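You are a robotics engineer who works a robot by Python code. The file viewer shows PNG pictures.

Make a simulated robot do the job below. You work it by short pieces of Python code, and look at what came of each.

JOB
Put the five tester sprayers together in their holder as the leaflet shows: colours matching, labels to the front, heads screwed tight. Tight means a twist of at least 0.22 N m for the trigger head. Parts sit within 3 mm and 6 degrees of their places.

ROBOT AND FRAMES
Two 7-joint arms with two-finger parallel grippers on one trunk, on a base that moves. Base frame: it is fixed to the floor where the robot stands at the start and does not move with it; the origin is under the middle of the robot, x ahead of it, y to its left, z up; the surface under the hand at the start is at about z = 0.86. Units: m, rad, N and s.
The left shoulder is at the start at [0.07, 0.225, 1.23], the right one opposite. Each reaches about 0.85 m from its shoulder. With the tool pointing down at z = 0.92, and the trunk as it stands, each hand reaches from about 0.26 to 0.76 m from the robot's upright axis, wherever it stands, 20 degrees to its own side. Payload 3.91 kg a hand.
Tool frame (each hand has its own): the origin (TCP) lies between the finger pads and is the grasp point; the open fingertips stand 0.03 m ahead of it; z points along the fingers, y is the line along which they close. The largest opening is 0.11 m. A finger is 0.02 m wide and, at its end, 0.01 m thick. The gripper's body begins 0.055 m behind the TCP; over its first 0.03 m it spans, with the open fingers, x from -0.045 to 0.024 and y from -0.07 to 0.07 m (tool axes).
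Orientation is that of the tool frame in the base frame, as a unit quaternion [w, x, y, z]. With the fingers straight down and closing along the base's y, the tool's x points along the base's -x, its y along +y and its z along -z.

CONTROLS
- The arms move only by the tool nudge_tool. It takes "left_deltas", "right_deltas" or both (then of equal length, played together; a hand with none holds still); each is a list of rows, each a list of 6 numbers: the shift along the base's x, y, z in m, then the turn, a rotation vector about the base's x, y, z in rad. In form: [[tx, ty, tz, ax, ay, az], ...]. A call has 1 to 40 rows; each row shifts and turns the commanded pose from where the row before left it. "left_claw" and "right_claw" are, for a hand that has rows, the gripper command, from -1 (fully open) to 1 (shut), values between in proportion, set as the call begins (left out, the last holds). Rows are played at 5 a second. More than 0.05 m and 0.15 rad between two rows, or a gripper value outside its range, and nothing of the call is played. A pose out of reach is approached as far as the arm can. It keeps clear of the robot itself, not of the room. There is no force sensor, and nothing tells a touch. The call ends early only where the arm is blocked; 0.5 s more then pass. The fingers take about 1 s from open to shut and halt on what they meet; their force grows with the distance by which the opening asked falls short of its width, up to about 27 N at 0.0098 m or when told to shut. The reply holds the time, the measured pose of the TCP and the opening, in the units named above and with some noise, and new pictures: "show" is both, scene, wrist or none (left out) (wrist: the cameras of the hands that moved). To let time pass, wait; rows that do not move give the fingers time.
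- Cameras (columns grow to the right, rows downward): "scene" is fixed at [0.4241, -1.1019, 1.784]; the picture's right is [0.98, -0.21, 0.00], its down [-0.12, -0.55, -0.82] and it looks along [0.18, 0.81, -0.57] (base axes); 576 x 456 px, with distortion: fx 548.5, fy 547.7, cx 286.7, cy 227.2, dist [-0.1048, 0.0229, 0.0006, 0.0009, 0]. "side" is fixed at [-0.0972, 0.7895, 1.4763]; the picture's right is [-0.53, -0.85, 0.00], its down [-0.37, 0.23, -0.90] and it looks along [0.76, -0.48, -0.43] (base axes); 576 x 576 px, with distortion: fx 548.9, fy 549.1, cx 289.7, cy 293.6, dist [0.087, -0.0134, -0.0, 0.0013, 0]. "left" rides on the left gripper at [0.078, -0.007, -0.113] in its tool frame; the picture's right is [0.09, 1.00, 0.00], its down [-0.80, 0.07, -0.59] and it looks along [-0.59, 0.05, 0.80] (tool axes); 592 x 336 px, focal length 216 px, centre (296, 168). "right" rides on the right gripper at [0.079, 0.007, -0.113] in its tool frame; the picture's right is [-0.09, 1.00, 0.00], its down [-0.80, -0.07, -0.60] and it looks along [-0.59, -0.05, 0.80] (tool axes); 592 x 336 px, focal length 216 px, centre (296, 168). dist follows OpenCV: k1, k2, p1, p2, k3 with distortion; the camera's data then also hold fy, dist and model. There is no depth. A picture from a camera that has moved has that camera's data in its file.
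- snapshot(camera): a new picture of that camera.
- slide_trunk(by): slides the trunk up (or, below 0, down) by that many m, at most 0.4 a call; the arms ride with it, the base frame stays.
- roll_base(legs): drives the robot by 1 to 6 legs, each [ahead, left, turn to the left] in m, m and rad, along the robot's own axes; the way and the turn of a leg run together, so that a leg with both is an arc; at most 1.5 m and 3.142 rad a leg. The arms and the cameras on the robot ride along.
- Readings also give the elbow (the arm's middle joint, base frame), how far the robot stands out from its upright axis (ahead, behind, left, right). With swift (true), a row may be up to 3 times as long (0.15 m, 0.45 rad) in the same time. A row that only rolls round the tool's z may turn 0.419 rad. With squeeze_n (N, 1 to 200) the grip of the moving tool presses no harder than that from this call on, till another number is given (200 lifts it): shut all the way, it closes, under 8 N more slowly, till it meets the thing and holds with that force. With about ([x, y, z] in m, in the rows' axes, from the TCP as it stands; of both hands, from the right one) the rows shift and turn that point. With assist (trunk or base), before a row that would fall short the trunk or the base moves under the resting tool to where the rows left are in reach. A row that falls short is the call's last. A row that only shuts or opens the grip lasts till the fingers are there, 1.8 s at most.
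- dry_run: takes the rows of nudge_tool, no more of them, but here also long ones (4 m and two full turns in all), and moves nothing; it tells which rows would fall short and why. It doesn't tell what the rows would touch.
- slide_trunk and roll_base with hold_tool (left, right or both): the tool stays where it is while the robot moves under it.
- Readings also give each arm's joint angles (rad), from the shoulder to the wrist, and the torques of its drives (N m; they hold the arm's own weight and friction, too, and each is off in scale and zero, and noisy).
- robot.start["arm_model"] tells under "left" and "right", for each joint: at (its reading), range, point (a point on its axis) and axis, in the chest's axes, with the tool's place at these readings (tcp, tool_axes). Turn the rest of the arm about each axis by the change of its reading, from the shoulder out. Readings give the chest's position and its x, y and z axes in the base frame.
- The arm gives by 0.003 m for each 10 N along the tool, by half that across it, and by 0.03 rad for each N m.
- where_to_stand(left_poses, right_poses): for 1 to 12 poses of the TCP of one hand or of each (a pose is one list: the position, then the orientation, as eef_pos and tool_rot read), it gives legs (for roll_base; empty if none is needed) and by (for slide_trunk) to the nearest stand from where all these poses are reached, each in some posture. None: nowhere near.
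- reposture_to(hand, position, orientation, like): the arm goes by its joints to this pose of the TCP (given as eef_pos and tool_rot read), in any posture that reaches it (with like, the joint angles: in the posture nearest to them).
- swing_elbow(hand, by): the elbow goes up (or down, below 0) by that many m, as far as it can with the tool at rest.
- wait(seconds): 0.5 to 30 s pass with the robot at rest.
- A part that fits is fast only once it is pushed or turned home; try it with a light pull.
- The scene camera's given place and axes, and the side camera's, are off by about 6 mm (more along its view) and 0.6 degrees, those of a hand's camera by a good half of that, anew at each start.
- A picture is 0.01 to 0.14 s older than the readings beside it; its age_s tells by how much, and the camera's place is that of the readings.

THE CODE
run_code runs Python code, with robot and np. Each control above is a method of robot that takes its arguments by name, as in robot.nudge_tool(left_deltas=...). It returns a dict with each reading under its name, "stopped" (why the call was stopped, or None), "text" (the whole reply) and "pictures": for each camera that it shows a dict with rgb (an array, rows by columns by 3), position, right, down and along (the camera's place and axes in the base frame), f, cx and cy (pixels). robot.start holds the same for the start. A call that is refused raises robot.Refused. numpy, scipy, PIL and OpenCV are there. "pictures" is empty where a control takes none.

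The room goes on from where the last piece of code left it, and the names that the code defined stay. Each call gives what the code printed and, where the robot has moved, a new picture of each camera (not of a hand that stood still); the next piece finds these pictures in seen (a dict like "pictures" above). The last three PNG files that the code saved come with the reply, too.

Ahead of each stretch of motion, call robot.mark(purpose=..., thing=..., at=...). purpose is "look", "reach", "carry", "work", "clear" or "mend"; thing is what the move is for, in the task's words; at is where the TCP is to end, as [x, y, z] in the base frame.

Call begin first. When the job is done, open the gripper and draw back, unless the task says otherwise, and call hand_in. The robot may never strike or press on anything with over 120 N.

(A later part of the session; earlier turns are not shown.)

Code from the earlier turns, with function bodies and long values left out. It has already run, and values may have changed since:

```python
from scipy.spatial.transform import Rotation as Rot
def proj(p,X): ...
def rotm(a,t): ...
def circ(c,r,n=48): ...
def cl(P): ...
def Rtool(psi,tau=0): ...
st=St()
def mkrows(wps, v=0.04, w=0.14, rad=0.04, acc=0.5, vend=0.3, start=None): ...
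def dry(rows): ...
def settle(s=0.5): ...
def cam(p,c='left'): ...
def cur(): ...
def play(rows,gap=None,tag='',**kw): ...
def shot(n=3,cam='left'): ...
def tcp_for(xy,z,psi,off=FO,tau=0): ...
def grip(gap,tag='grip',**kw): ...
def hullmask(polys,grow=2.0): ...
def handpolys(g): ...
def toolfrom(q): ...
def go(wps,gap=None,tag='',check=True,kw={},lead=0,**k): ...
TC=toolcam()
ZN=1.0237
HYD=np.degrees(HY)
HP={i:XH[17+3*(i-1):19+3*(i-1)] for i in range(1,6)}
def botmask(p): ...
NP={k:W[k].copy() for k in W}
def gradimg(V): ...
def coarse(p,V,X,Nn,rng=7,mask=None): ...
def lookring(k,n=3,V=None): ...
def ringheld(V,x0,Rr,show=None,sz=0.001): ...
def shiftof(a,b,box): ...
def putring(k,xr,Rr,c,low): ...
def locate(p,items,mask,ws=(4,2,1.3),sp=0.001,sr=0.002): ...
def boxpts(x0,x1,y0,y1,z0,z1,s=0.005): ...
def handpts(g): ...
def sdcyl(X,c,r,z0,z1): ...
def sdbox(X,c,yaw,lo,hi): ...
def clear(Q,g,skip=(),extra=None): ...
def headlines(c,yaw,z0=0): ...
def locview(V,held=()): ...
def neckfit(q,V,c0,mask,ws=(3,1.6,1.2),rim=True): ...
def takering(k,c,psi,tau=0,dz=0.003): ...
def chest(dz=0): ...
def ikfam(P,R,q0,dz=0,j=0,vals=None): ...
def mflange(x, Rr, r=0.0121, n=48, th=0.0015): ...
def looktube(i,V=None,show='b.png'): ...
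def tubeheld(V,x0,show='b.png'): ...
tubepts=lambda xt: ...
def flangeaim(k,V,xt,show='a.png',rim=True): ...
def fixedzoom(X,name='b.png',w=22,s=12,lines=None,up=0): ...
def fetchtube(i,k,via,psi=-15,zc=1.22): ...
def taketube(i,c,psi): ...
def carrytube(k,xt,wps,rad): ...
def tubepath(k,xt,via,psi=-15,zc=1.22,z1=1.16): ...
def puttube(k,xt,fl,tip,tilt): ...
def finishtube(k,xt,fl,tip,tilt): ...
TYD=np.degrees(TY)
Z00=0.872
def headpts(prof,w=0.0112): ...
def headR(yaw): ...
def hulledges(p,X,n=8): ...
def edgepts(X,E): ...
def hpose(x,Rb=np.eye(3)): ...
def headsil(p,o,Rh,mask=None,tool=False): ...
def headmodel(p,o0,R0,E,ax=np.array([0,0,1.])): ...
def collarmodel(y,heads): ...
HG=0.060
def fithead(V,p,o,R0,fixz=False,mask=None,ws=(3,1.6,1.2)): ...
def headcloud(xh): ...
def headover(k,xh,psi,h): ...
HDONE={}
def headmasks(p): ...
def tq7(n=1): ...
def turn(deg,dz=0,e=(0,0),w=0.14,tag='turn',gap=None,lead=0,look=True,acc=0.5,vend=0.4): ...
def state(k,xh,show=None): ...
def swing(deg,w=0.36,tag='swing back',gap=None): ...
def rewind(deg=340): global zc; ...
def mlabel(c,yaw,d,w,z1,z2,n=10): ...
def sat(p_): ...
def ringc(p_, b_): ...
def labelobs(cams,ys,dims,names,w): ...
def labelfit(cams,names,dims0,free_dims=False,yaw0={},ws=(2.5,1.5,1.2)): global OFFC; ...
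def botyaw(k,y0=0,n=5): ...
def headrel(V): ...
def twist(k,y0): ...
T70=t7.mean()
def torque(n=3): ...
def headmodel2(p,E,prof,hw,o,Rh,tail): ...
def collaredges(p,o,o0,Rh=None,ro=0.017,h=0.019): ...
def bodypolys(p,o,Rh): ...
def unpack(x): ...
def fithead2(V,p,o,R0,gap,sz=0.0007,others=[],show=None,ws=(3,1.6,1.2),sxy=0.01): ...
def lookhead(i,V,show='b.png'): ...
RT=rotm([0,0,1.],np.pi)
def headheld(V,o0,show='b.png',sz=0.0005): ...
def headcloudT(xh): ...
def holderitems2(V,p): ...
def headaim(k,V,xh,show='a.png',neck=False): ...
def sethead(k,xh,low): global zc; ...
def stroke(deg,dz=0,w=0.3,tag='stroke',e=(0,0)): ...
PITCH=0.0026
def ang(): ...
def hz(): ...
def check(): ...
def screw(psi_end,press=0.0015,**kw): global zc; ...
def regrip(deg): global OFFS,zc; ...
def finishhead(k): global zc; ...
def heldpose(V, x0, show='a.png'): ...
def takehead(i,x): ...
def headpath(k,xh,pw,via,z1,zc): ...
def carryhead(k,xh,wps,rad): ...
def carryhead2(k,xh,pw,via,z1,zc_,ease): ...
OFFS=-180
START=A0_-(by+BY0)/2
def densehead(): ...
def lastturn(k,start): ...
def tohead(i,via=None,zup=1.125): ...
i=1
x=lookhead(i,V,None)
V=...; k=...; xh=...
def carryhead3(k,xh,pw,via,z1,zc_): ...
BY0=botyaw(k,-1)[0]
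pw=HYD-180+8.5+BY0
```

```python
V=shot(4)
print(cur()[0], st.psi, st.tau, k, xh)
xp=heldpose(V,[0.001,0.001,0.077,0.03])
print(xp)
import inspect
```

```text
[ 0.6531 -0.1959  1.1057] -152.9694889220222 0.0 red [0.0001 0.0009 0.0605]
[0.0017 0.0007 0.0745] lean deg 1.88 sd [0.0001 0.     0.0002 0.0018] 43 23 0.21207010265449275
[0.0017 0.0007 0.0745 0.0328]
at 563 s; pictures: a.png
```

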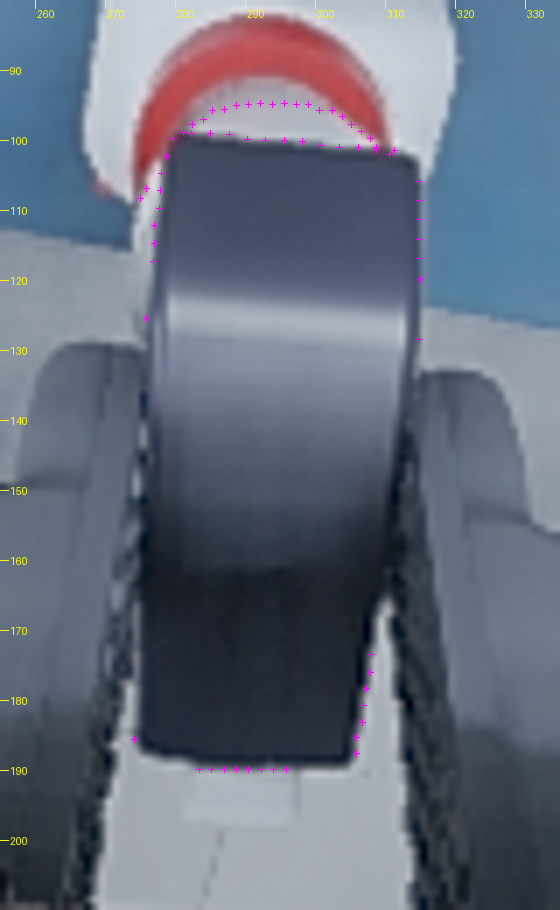

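```python
for x0 in ([0.001,0.001,0.075,0.0],[0.002,0.001,0.073,0.05],[0.003,0.001,0.079,0.06]):
    heldpose(V,x0,None)
xh=xp[:3].copy(); lean=xp[3]
low,tilt=headaim(k,V,xh,'a.png')
p=cam(V); hp=handpolys(st.r['left_finger_gap']); hc=headcloudT(xh)
q,info,pts=locate(p,holderitems2(V,p),hullmask(hp+[proj(TC,hc)]+botmask(p)+headmasks(p)),ws=(3,2,1.3)); Pt,Rt=toolfrom(q)
Rh=Rt@rotm([0,1.,0],lean)@RT; r1=np.cross(Rh[:,2],[0,0,-1.]); print('Rh z',Rh[:,2],'r1',r1, np.degrees(np.linalg.norm(r1)))
fixedzoom(low,'b.png',lines=[cl(circ(low,0.017)),cl(circ([*NP[k],ZN],0.0125))])
```

```text
[0.0017 0.0007 0.0745] lean deg 1.88 sd [0.0001 0.     0.0002 0.0018] 43 23 0.21211557440371548
[0.0017 0.0007 0.0745] lean deg 1.89 sd [0.0001 0.     0.0002 0.0018] 43 23 0.21201819673675135
[0.0017 0.0007 0.0745] lean deg 1.88 sd [0.0001 0.     0.0002 0.0018] 43 23 0.21182916245859268
   located [ 0.6525 -0.1957  1.1053] [ 0.0004  0.0002 -0.0005] {'n': 248, 'of': 251, 'rms': 0.16, 'd': array([-0.4,  0.1,  0.5, -0.3, -1. , -0.2])} 
   collar [ 0.6543 -0.1956  1.0308] to neck mm [-1.4624  0.1972] height 7.1
Rh z [ 0.0291  0.0154 -0.9995] r1 [-0.0154  0.0291  0.    ] 1.88300501114898
at 563 s; pictures: a.png, b.png
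```

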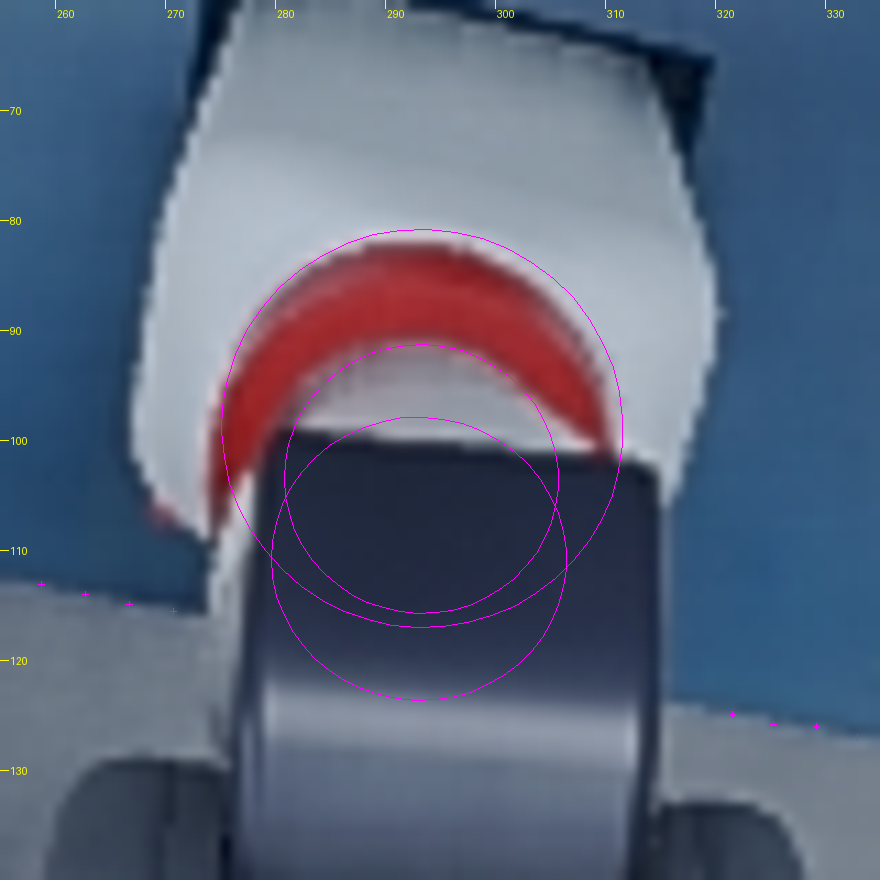

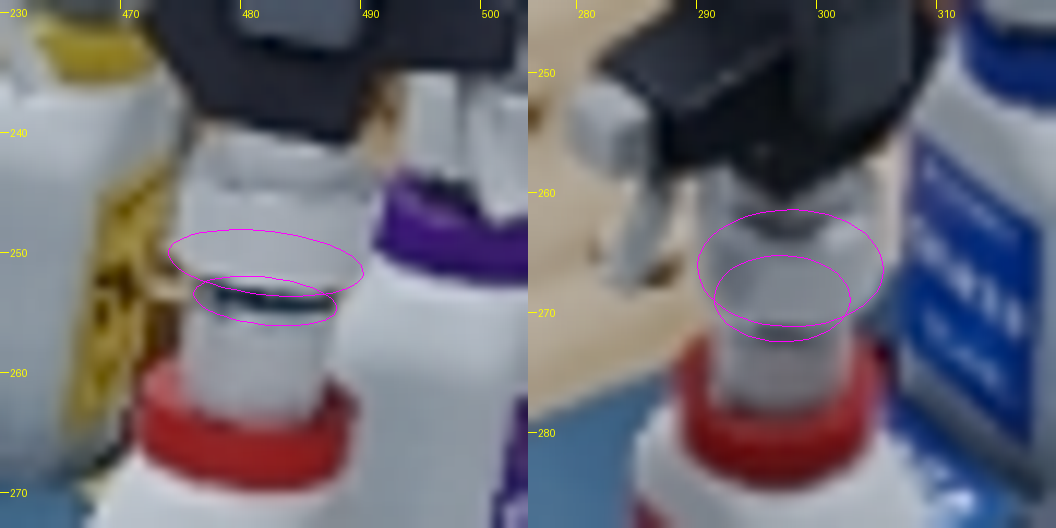

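```python
robot.mark(purpose='carry',thing='trigger head',at=[float(NP[k][0]),float(NP[k][1]),float(ZN+0.0035+xh[2])])
dl=np.r_[NP[k]-low[:2],ZN+0.0035-low[2]]
f=np.array([0.2,0.3,0.3,0.2]); fx=np.array([0.35,0.4,0.25,0])
rows=[[float(dl[0]*b),float(dl[1]*b),float(dl[2]*a),float(r1[0]*b),float(r1[1]*b),0.] for a,b in zip(f,fx)]
print(dry(rows))
r=play(rows,None,'straighten',about=[float(v) for v in Rt@xh])
st.tau=-np.degrees(lean)
V=shot(4); low,tilt=headaim(k,V,xh,'a.png')
xp2=heldpose(V,xp,None)
fixedzoom(low,'b.png',lines=[cl(circ(low,0.017)),cl(circ([*NP[k],ZN],0.0125))])
```

```text
None
straighten t 564.6 P [ 0.6527 -0.1947  1.1002] read-P [ 0.  -0.7 -0.4] psi -153.02 tilt [-0.0159  0.0253] gap 0.024
    q [1.805, 0.897, -2.047, 2.021, -1.234, 0.031, 0.201] tq [11.31, -0.4, 7.97, -0.45, -0.04, 0.0, 0.03] 
   located [ 0.6519 -0.1939  1.101 ] [-0.0005 -0.0029 -0.0007] {'n': 221, 'of': 231, 'rms': 0.17, 'd': array([-1. ,  0.6, -0.4, -0.6, -1.2, -0.1])} 
   collar [ 0.6517 -0.1949  1.0265] to neck mm [ 1.1343 -0.4724] height 2.8
[0.0017 0.0007 0.0745] lean deg 1.88 sd [0.0001 0.     0.0002 0.0018] 43 23 0.20563155520891377
at 565 s; pictures: scene, left, side, a.png, b.png
```

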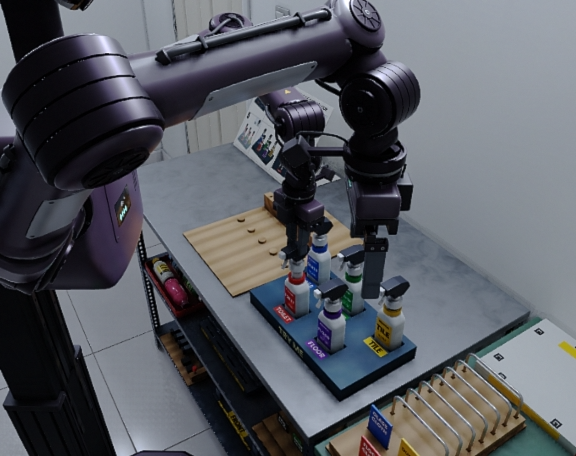

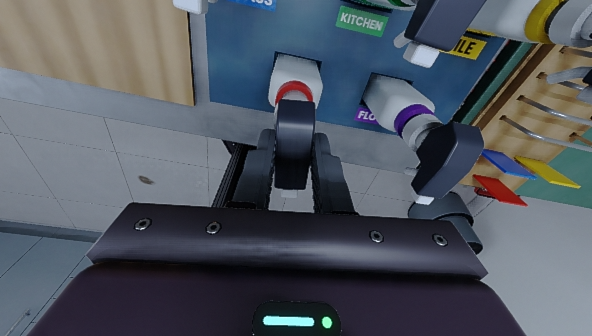

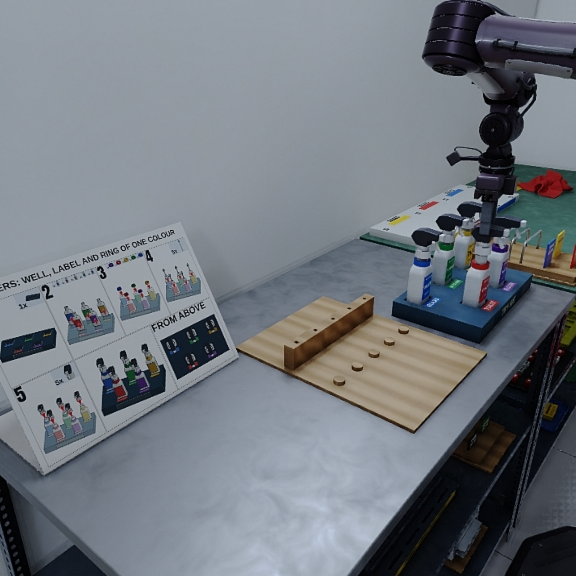

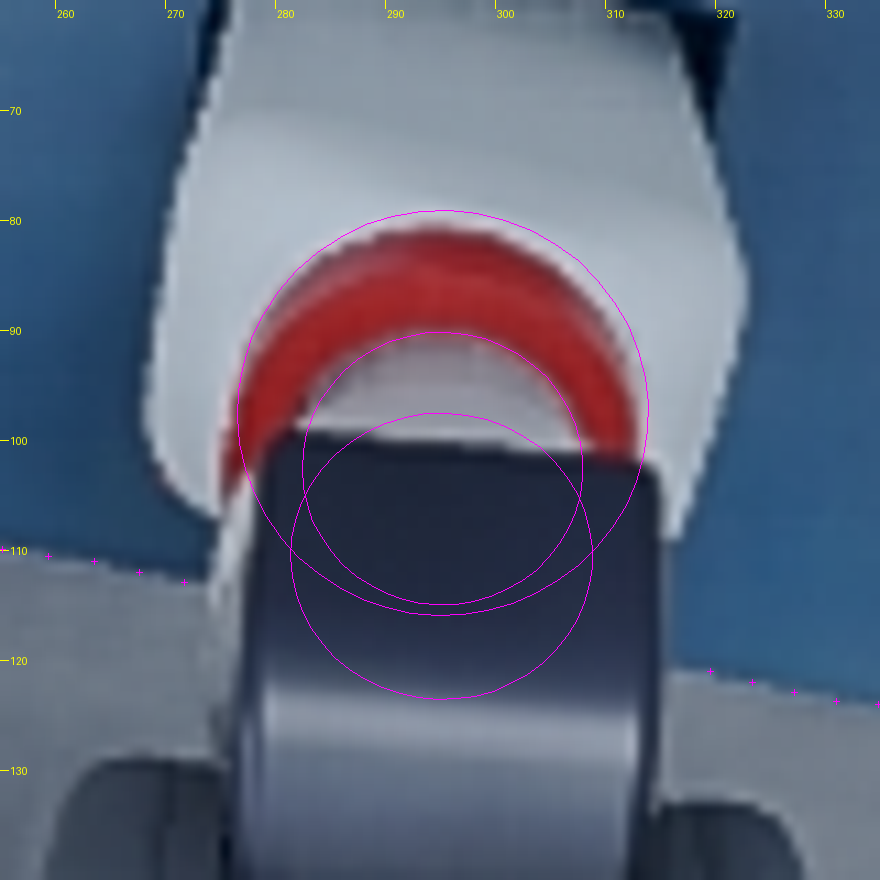

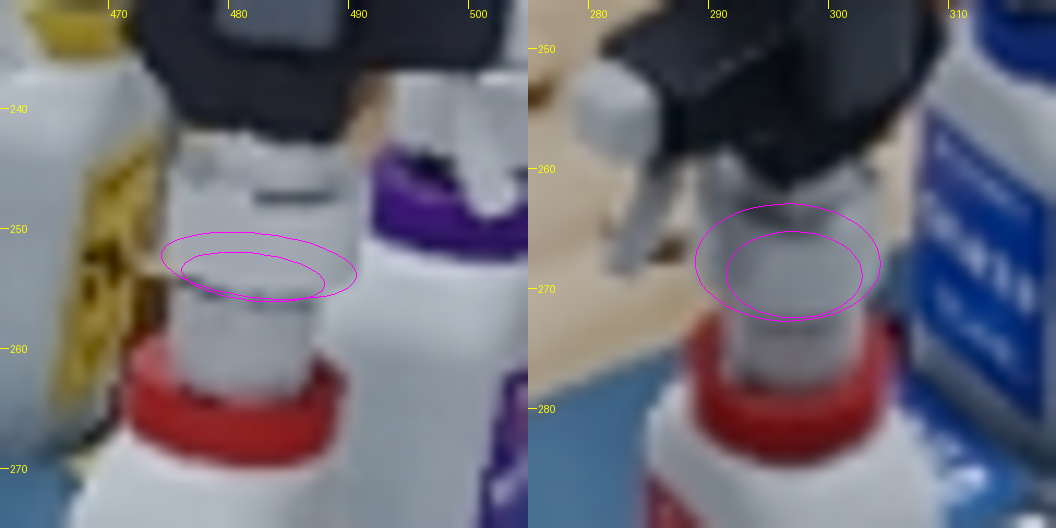

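```python
robot.mark(purpose='work',thing='trigger head',at=[float(NP[k][0]),float(NP[k][1]),float(ZN-0.004+xh[2])])
e=(NP[k]-low[:2])*0.9; zc=-0.0068; dz=zc-(low[2]-ZN)
rows=[[float(e[0]*0.7),float(e[1]*0.7),-0.0002,0,0,0],[float(e[0]*0.3),float(e[1]*0.3),-0.0006,0,0,0]]+[[0,0,float((dz+0.0008)*a),0,0,0] for a in (0.17,0.22,0.22,0.22,0.17)]
r=play(rows,None,'enter')
V=shot(4); low,tilt=headaim(k,V,xh,None)
xp2=heldpose(V,xp,'a.png')
print(r["left joints allow a turn about the tool's z of"])
fixedzoom(low,'b.png',lines=[cl(circ(low,0.017))])
```

```text
enter t 566.2 P [ 0.652  -0.1941  1.0965] read-P [ 2.1 -1.  -2.4] psi -153.09 tilt [ 0.0008 -0.0025] gap 0.024
    q [1.789, 0.888, -2.051, 2.005, -1.223, 0.023, 0.192] tq [7.34, -1.32, 5.04, -0.77, 0.17, -0.3, 0.08] 
   located [ 0.6528 -0.1939  1.0957] [ 0.0014 -0.0032  0.0002] {'n': 229, 'of': 237, 'rms': 0.18, 'd': array([ 0.2, -1. ,  0.2,  1. ,  0.1, -0.2])} 
   collar [ 0.6527 -0.1948  1.0212] to neck mm [ 0.1565 -0.548 ] height -2.5
[0.0022 0.0007 0.0741] lean deg 2.28 sd [0.0001 0.     0.0002 0.0018] 44 24 0.2131127173421336
[3.316, -2.793]
at 566 s; pictures: scene, left, side, a.png, b.png
```

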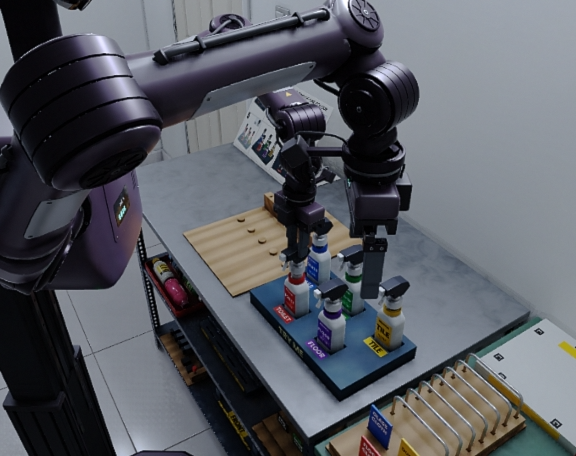

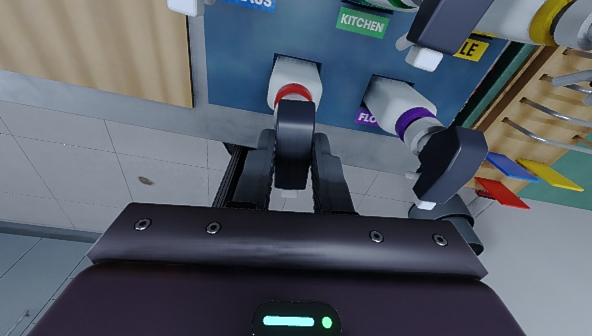

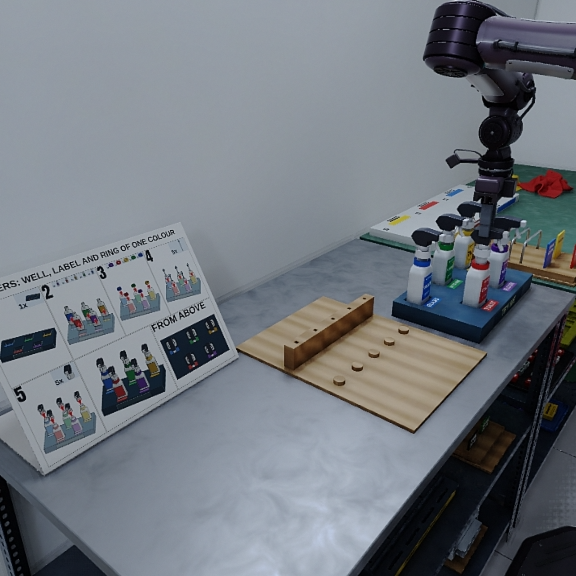

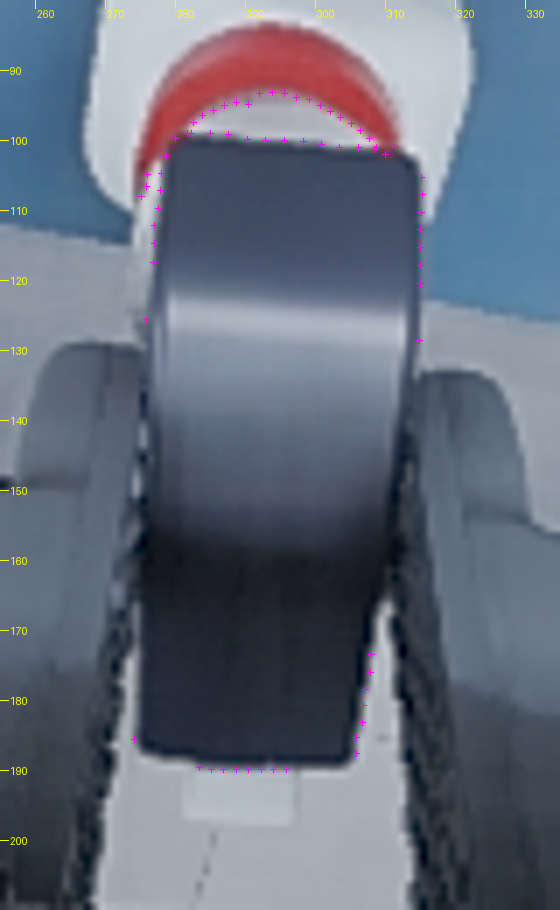

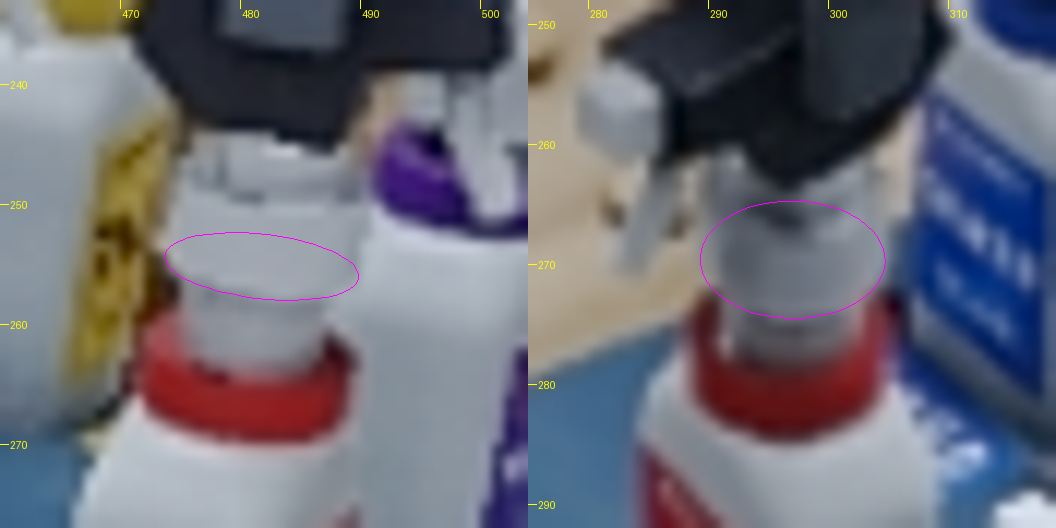

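```python
OFFS=-180; H0=low[2]-ZN; A0_=ang(); PS0=st.psi; START=A0_-BY0
print('A0',A0_,'START',START,'H0',H0)
d=-335-st.psi
dz=min(0.001,hz()+d/360*PITCH-0.002-zc)
n=1; w=0.138
while True:
    k_=np.arange(n); sp=np.minimum(1,np.minimum(0.4*(k_+1),0.4*(n-k_)+0.1))
    if sp.sum()*w>=abs(np.radians(d)): break
    n+=1
f=sp/sp.sum()
rows=[[0.,0.,float(dz*a),0.,0.,float(np.radians(d)*a)] for a in f]
ab=[float(v) for v in Rtool(st.psi,st.tau)@xh]
print(len(rows),dz,ab)
t=robot.dry_run(left_deltas=rows,about=ab)['text']; print(t[:400])
```

```text
A0 6.281212368600777 START 8.187295036926058 H0 -0.002489213025131276
25 0.000996969846264564 [-0.00034520590697695324, -0.000996926234739649, -0.07447280309977061]
every row is in reach
at 566 s; pictures: scene, side
```

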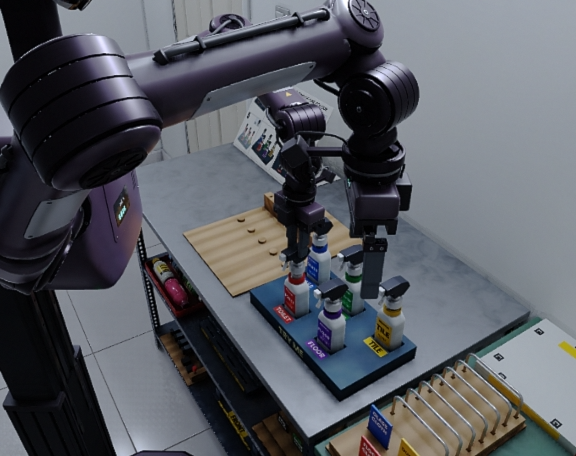

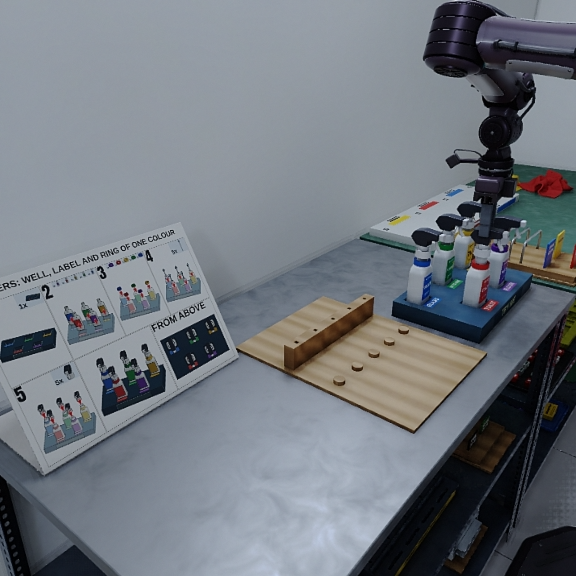

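```python
st.psi+=d; zc+=dz
r=play(rows,None,'first stroke',about=ab)
low=check()
V=shot(4); xp2=heldpose(V,xp,'a.png')
print('bottle yaw',botyaw(k,-8))
fixedzoom(low,'b.png',lines=[cl(circ(low,0.017))])
```

```text
first stroke t 571.7 P [ 0.6532 -0.1972  1.0946] read-P [ 0.8 -0.4 -1.4] psi -335.09 tilt [0.0015 0.0075] gap 0.024
    q [1.936, 0.801, -2.241, 2.046, -1.112, 0.019, -2.897] tq [8.45, -1.71, 5.45, -0.72, 0.21, 0.01, -0.08] 
   located [ 0.6532 -0.1974  1.094 ] [ 0.0021  0.0071 -0.0003] {'n': 275, 'of': 275, 'rms': 0.21, 'd': array([-0.2, -0.5,  0.4, -0.7,  0. ,  0.4])} 
   collar [ 0.653  -0.1962  1.0195] to neck mm [-0.1928  0.8936] height -4.2
   angle -175.7 expected height -3.8 cmd -5.8 twist 0.10 allow [0.175, -5.934]
[0.0014 0.0008 0.0752] lean deg 1.8 sd [0.0001 0.     0.0002 0.0017] 42 24 0.18472184142871909
red shift mm [-0.  -0.4] turn deg -3.5 n [40, 40]
bottle yaw (np.float64(-3.5482787067417974), array([-0.    , -0.0004]))
at 572 s; pictures: scene, left, side, a.png, b.png
```

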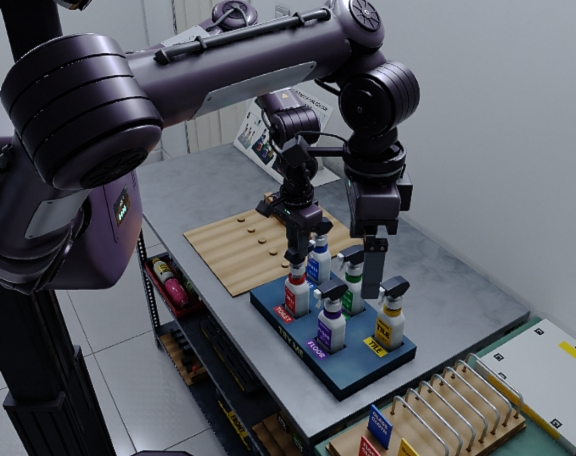

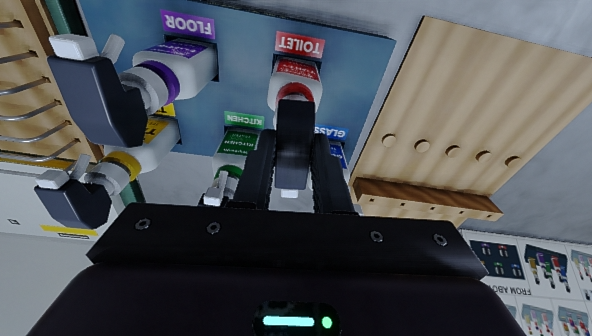

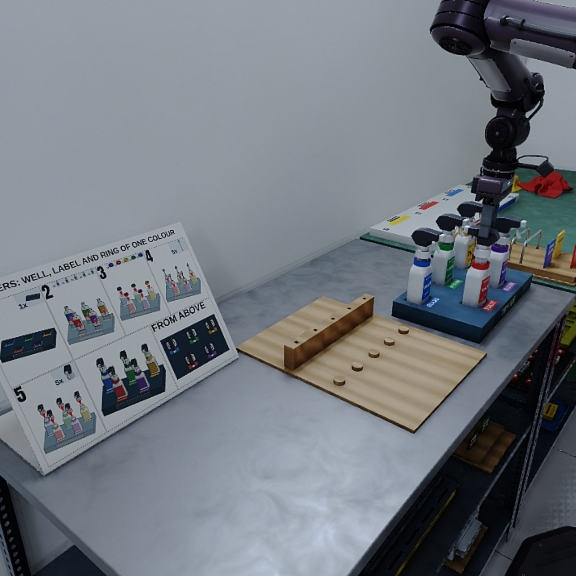

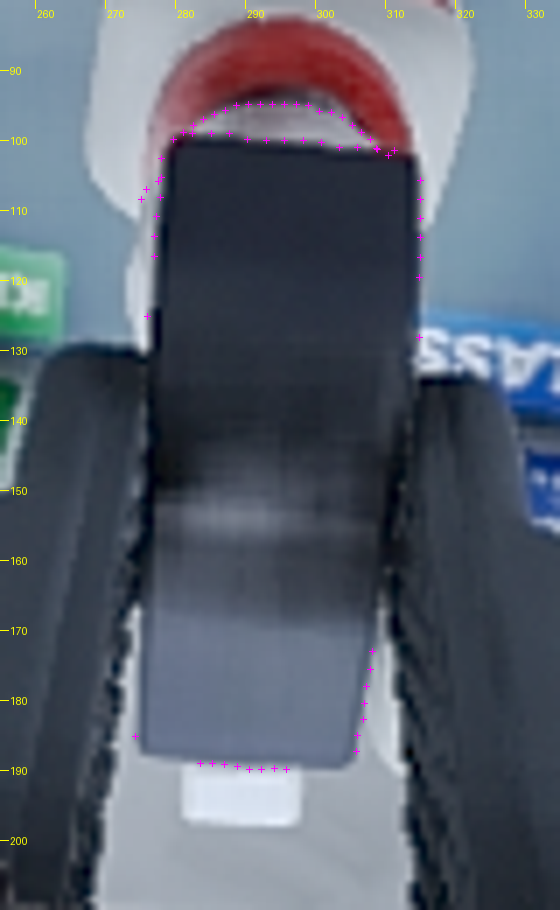

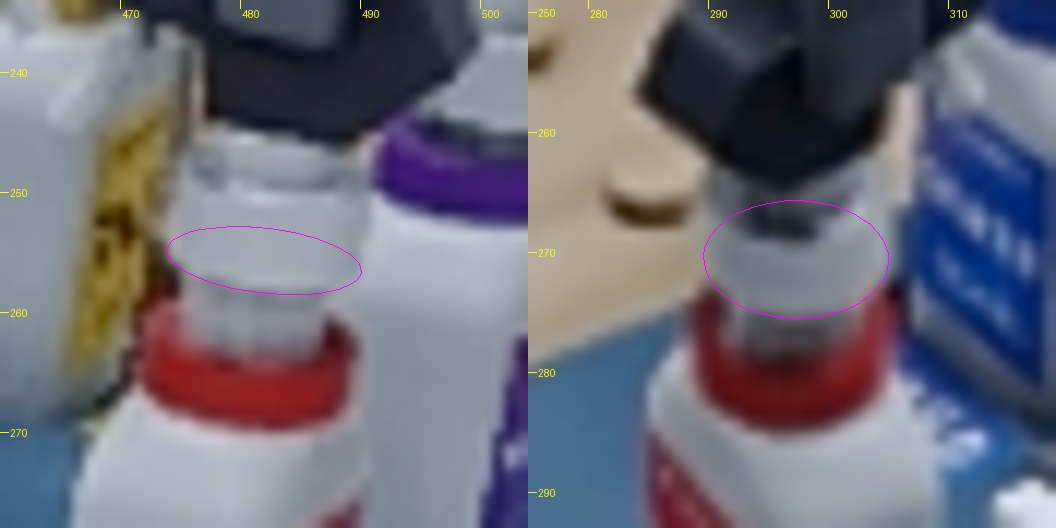

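```python
up=hz()-zc
r=play([[0,0,float(up),0,0,0]],0.11,'open')
if st.r['left_finger_gap']<0.105: grip(0.11,'open')
H0-=0.0005; zc=hz()
V=shot(4)
p=cam(V); hp=handpolys(st.r['left_finger_gap']); hc=headcloudT(xh)
q,info,pts=locate(p,holderitems2(V,p),hullmask(hp+[proj(TC,hc)]+botmask(p)+headmasks(p)),ws=(3,2,1.3)); Pt,Rt=toolfrom(q)
print(Pt,info)
xh_old=xh.copy(); xh=np.array([-0.0003,0.001,0.0617])
SW=338.
tgt=np.array(tcp_for(NP[k],ZN+hz(),st.psi,xh)[:3]); dP=tgt-Pt
tv=-(Rot.from_euler('z',st.psi-PS0,degrees=True).as_matrix()@r1)
print('dP',dP,'tv',tv,'present tilt',Rot.from_matrix(Rt@Rtool(st.psi,0).T).as_rotvec())
fixedzoom([*NP[k],ZN+0.02],'b.png',w=34,s=8,lines=[cl(circ([*NP[k],ZN+hz()],0.017))])
```

```text
open t 573.0 P [ 0.6541 -0.1956  1.092 ] read-P [-0.3 -2.1 -0.6] psi -335.13 tilt [0.0008 0.0102] gap 0.1099
    q [1.932, 0.805, -2.243, 2.049, -1.11, 0.016, -2.899] tq [11.04, -1.34, 7.62, -0.69, -0.12, 0.07, 0.01] 
[ 0.6534 -0.1969  1.0923] {'n': 265, 'of': 265, 'rms': 0.19, 'd': array([-0.7, -0.8, -1. ,  0.3, -1. ,  1.2])}
dP [-0.0004  0.0005 -0.0112] tv [-0.0143  0.0296 -0.    ] present tilt [ 0.0145 -0.0194 -0.0016]
at 573 s; pictures: scene, left, side, b.png
```

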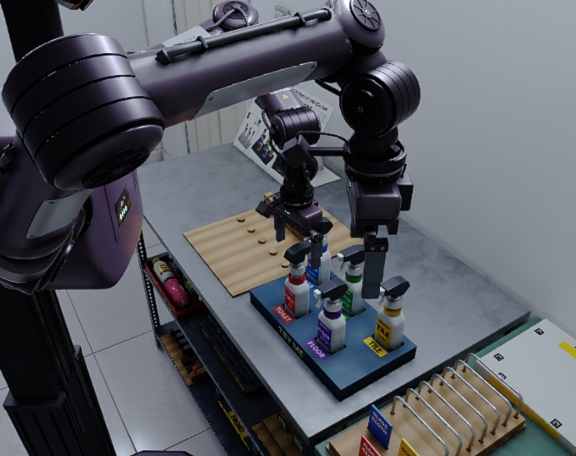

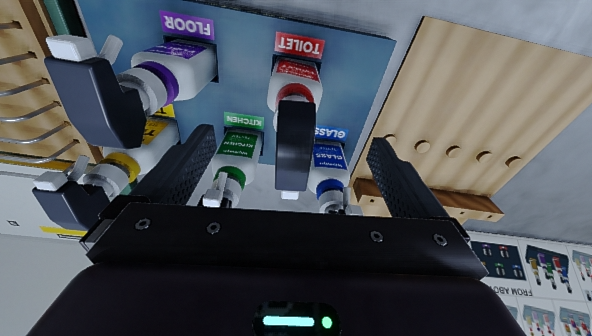

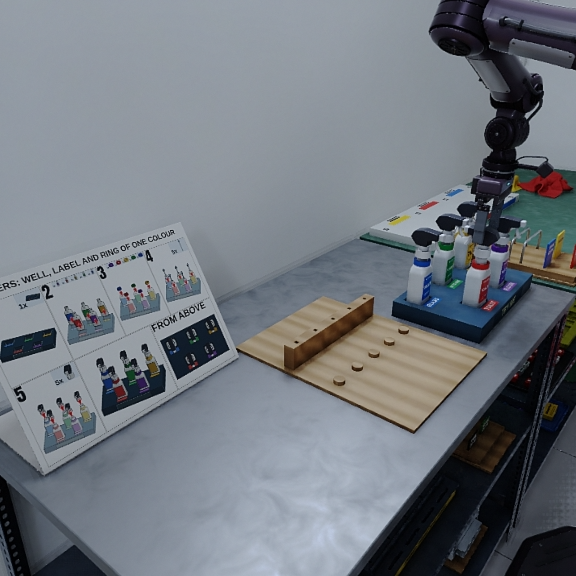

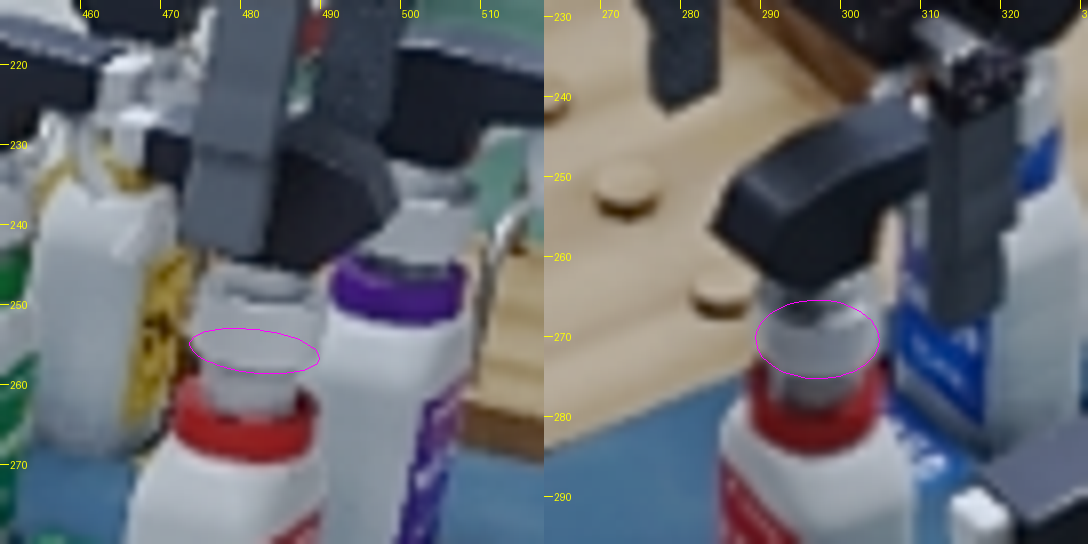

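```python
robot.mark(purpose='work',thing='trigger head',at=[float(v) for v in tgt])
first=[0.04,0.09,0.12,0.13]; ff=[0.2,0.3,0.3,0.2]
rem=np.radians(SW)-sum(first); tail=[0.25,0.15,0.06]; mid=rem-0.22-sum(tail); n=int(np.ceil(mid/0.36))
rolls=[0.22]+[mid/n]*n+tail
rows=[]; acc_=0
for a,f_ in zip(first,ff):
    t_=Rot.from_euler('z',acc_+a/2).as_matrix()@tv*f_; acc_+=a
    rows.append([float(dP[0]*f_),float(dP[1]*f_),float(dP[2]*f_),float(t_[0]),float(t_[1]),a])
rows+=[[0.,0.,0.,0.,0.,float(a)] for a in rolls]
Rc=Rtool(st.psi,st.tau)
for r_ in rows[:4]: Rc=Rot.from_rotvec(r_[3:]).as_matrix()@Rc
print('residual tilt',Rc[:,2],len(rows),np.degrees(sum(r_[5] for r_ in rows)))
t=dry(rows); print(t)
if not t and abs(Rc[0,2])<0.003 and abs(Rc[1,2])<0.003:
    st.psi+=SW; st.tau=0
    r=play(rows,None,'swing back')
    V=shot(2); low,tilt=headaim(k,V,xh,None)
    print(r["left joints allow a turn about the tool's z of"])
```

```text
residual tilt [ 0.0004 -0.0004 -1.    ] 22 338.0
None
swing back t 577.8 P [ 0.6519 -0.1971  1.0815] read-P [ 0.5  0.6 -0.9] psi 3.21 tilt [0.0024 0.0079] gap 0.1099
    q [1.56, 0.911, -1.831, 1.979, -1.33, -0.108, 2.894] tq [11.01, 0.72, 8.16, 0.25, -0.06, 0.08, -0.04] 
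   located [ 0.652  -0.1969  1.0813] [0.0034 0.0072 0.    ] {'n': 283, 'of': 283, 'rms': 0.19, 'd': array([ 0.1, -0.1,  0.2, -0.9,  0.8,  0.6])} 
   collar [ 0.6518 -0.1957  1.0196] to neck mm [1.0438 0.3197] height -4.1
[5.934, -0.175]
at 578 s; pictures: scene, left, side
```

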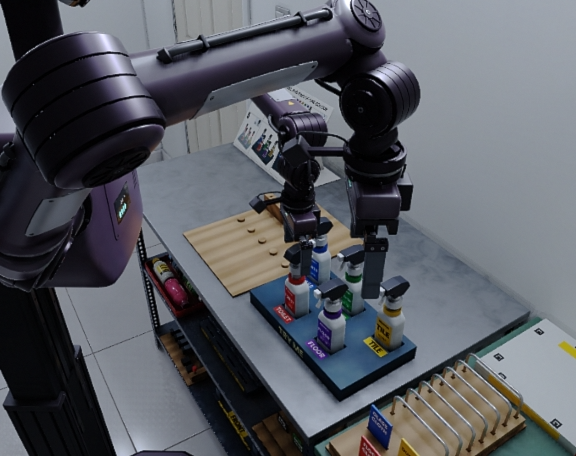

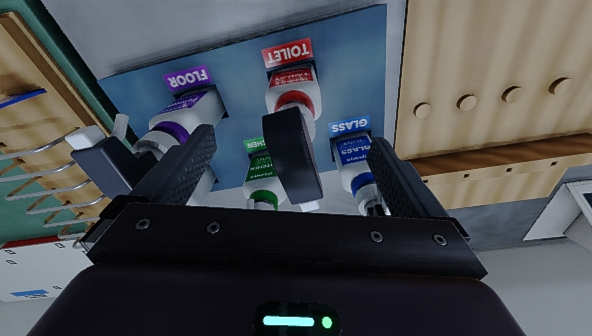

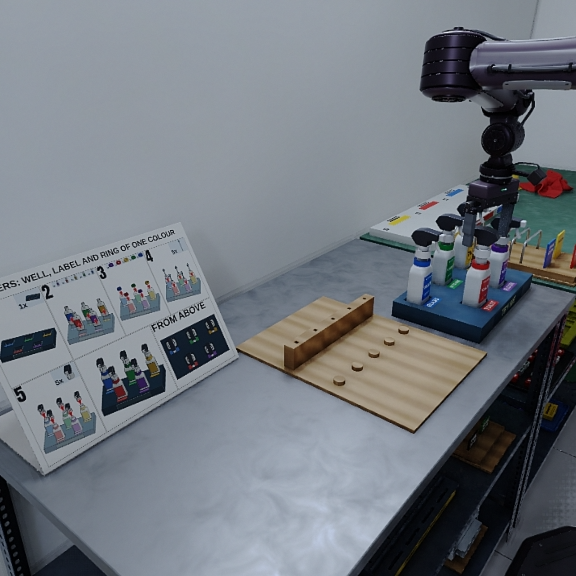

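```python
grip(0,squeeze_n=200); OFFS+=360
print('gap',st.r['left_finger_gap'])
if st.r['left_finger_gap']>0.0252: raise RuntimeError('not square')
low=screw(-335)
```

```text
grip t 579.2 P [ 0.6523 -0.1955  1.0816] read-P [ 0.5 -0.7 -0.7] psi 3.01 tilt [-0.0002  0.0028] gap 0.0242
    q [1.592, 0.911, -1.864, 1.988, -1.312, -0.101, 2.897] tq [10.86, 0.43, 8.03, 0.83, -0.23, 0.23, 0.06] 
gap 0.0242
stroke t 584.1 P [ 0.6529 -0.1971  1.0795] read-P [ 0.2  0.5 -1.2] psi -334.99 tilt [0.0026 0.0011] gap 0.0242
    q [1.885, 0.808, -2.239, 2.016, -1.087, 0.014, -2.927] tq [9.52, -1.55, 6.24, 0.09, -0.03, 0.72, -0.05] 
   located [ 0.6527 -0.197   1.0786] [ 0.0031  0.0013 -0.0012] {'n': 261, 'of': 262, 'rms': 0.19, 'd': array([ 0.2, -0.7,  0.7,  0. , -0.2,  1.3])} 
   collar [ 0.6524 -0.1958  1.0169] to neck mm [0.4081 0.4227] height -6.8
   angle -535.6 expected height -6.9 cmd -8.4 twist 0.07 allow [0.175, -5.934]
at 584 s; pictures: scene, left, side
```

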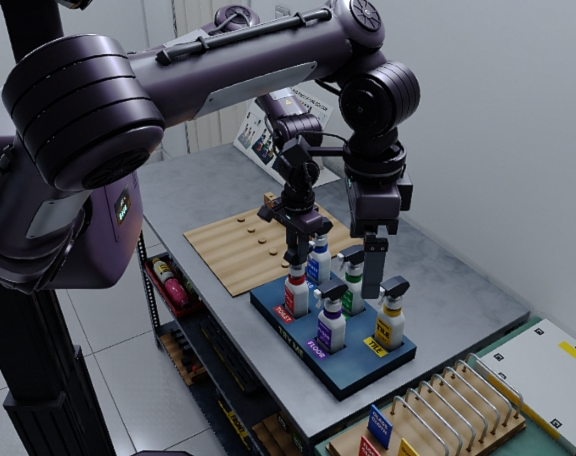

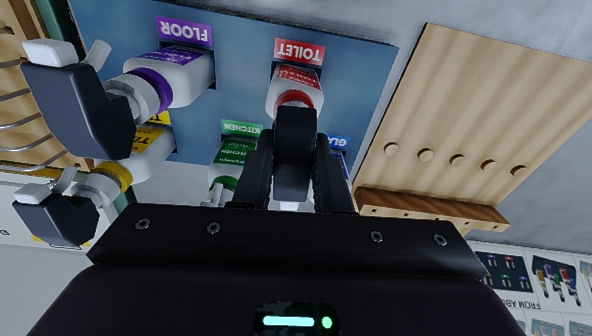

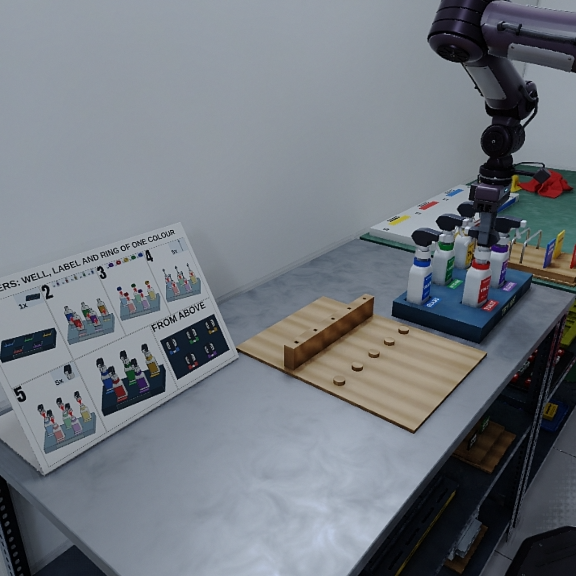

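```python
regrip(338); low=screw(-335)
```

```text
open t 585.4 P [ 0.6522 -0.1973  1.0793] read-P [-0.1  2.  -0.6] psi -335.05 tilt [-0.0009  0.0061] gap 0.1098
    q [1.885, 0.812, -2.239, 2.018, -1.089, 0.017, -2.929] tq [11.2, -0.47, 7.31, -0.33, -0.13, 0.08, 0.02] 
swing back t 589.8 P [ 0.6525 -0.1955  1.079 ] read-P [-0.4  0.3  0.1] psi 3.25 tilt [0.0011 0.0075] gap 0.1098
    q [1.541, 0.915, -1.813, 1.976, -1.333, -0.119, 2.887] tq [11.1, -0.37, 8.29, 0.24, -0.17, 0.16, -0.03] 
grip t 591.2 P [ 0.6524 -0.1947  1.0792] read-P [-0.4 -1.9  1.4] psi 3.22 tilt [-0.0021  0.0033] gap 0.0245
    q [1.538, 0.922, -1.812, 1.981, -1.33, -0.124, 2.883] tq [10.63, 0.85, 7.99, 0.75, -0.23, 0.1, 0.07] 
stroke t 596.4 P [ 0.652  -0.1956  1.0763] read-P [-0.1 -2.  -1. ] psi -335.34 tilt [-0.0027  0.0036] gap 0.0248
    q [1.899, 0.789, -2.286, 2.012, -1.042, 0.012, -2.929] tq [9.8, -1.02, 6.38, -0.28, -0.03, 0.1, -0.01] 
   located [ 0.6525 -0.1964  1.076 ] [-0.002   0.0023 -0.0018] {'n': 261, 'of': 265, 'rms': 0.2, 'd': array([-0.8, -0.3,  0.2, -1.5, -1.1,  1.3])} 
   collar [ 0.6522 -0.1955  1.0143] to neck mm [0.6443 0.1469] height -9.4
   angle -896.0 expected height -9.5 cmd -11.0 twist 0.03 allow [0.175, -5.934]
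at 596 s; pictures: scene, side
```

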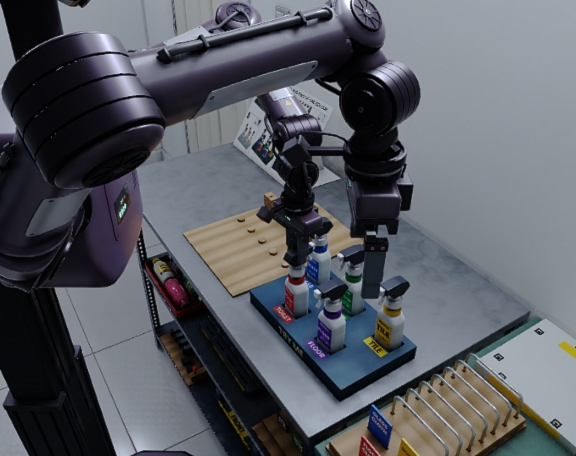

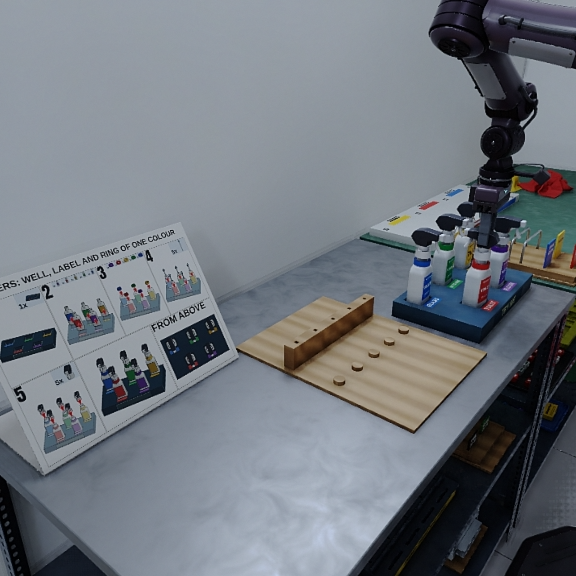

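```python
regrip(338)
pe=-1080+START-9.5+OFFS+HYD; print('psi end',pe)
low=screw(pe,press=0.0012)
```

```text
open t 597.5 P [ 0.651  -0.1965  1.0762] read-P [-0.4  0.   0.5] psi -335.17 tilt [-0.0028  0.0093] gap 0.1099
    q [1.899, 0.791, -2.283, 2.011, -1.047, 0.021, -2.927] tq [11.13, -1.26, 7.36, -0.63, -0.12, 0.13, -0.04] 
swing back t 601.6 P [ 0.652  -0.197   1.0767] read-P [ 0.1  0.4 -0. ] psi 2.75 tilt [0.0024 0.0079] gap 0.1099
    q [1.573, 0.906, -1.859, 1.976, -1.309, -0.105, 2.887] tq [10.29, 0.11, 8.29, 0.22, -0.05, -0.08, 0.06] 
grip t 603.2 P [ 0.6525 -0.1971  1.0764] read-P [ 0.   0.4 -0.1] psi 2.82 tilt [0.0004 0.0062] gap 0.0243
    q [1.571, 0.908, -1.857, 1.976, -1.307, -0.108, 2.885] tq [10.93, -0.01, 8.28, 0.53, -0.05, 0.0, -0.01] 
psi end -160.6807764480218
stroke t 606.1 P [ 0.6532 -0.1953  1.0745] read-P [-1.4 -2.5 -0.1] psi -160.60 tilt [ 0.0047 -0.0098] gap 0.0243
    q [1.782, 0.848, -2.122, 2.007, -1.155, -0.049, 0.091] tq [9.32, -1.25, 6.15, 0.13, 0.08, 0.51, -0.04] 
   located [ 0.652  -0.1951  1.075 ] [ 0.0054 -0.0091  0.0012] {'n': 242, 'of': 255, 'rms': 0.19, 'd': array([-0.7,  1. ,  0.2, -0.4, -0. , -1.5])} 
   collar [ 0.6526 -0.1958  1.0133] to neck mm [0.2443 0.4315] height -10.4
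   angle -1081.2 expected height -10.8 cmd -12.0 twist 0.06 allow [3.142, -2.967]
at 606 s; pictures: scene, left, side
```

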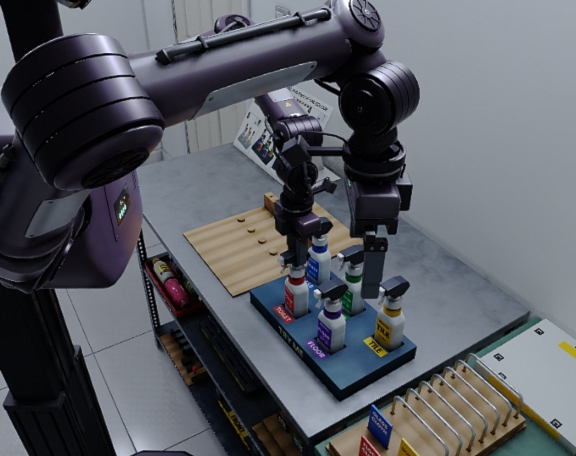

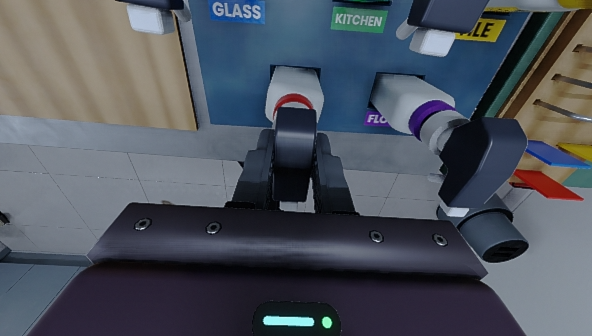

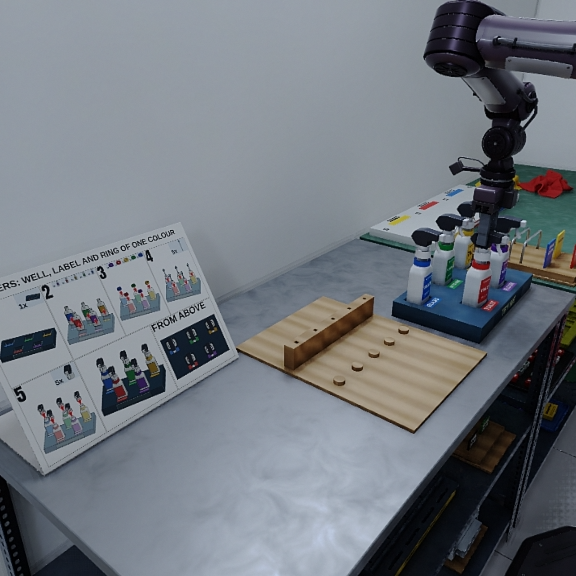

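```python
ok=lastturn(k,START); print(ok)
```

```text
red shift mm [-0.8 -0.3] turn deg -7.8 n [40, 40]
   hand -1.2 head in fingers -0.5 bottle -7.8 head on bottle 6.1 (hand-bottle 6.5) torque -0.04 gap 0.0243 [0.     0.0006 0.0605] {'n': 39, 'of': 83, 'rms': 0.26}
   final turn -9.1
turn t 607.3 P [ 0.6526 -0.1956  1.0761] read-P [-0.5 -1.8 -1.7] psi -169.07 tilt [ 0.0001 -0.0086] gap 0.0243
    q [1.812, 0.841, -2.162, 2.012, -1.129, -0.038, -0.051] tq [10.24, -0.91, 6.31, 0.81, -0.01, 0.41, -0.47] 
red shift mm [-0.7 -0.2] turn deg -8.3 n [40, 40]
   hand -9.7 head in fingers 0.0 bottle -8.3 head on bottle -1.4 (hand-bottle -1.4) torque -0.47 gap 0.0243 [0.0001 0.0004 0.0603] {'n': 36, 'of': 83, 'rms': 0.23}
   TWIST 0.49
turn t 608.3 P [ 0.6512 -0.1951  1.0753] read-P [ 0.2 -0.5 -0.5] psi -160.27 tilt [ 0.0031 -0.0093] gap 0.0243
    q [1.794, 0.848, -2.14, 2.012, -1.145, -0.047, 0.099] tq [9.83, -1.3, 7.39, -0.4, 0.17, 0.38, 0.08] 
red shift mm [-1.5  0.2] turn deg -0.1 n [40, 40]
   hand -0.9 head in fingers -0.5 bottle -0.1 head on bottle -1.3 (hand-bottle -0.8) torque 0.08 gap 0.0243 [0.     0.0006 0.0605] {'n': 38, 'of': 83, 'rms': 0.25}
open t 609.2 P [ 0.6524 -0.1963  1.0746] read-P [-0.2  0.5 -0.2] psi -159.95 tilt [-0.001  -0.0038] gap 0.0457
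    q [1.791, 0.848, -2.138, 2.009, -1.143, -0.042, 0.101] tq [10.91, -0.69, 7.76, -0.47, -0.15, 0.09, 0.05] 
red shift mm [-1.3  0.2] turn deg 0.3 n [40, 40]
   hand -0.6 head in fingers -0.1 bottle 0.3 head on bottle -0.9 (hand-bottle -0.8) torque 0.05 gap 0.0457 [0.0003 0.0002 0.0614] {'n': 63, 'of': 83, 'rms': 0.27}
True
at 609 s; pictures: scene, left, side, b.png
```

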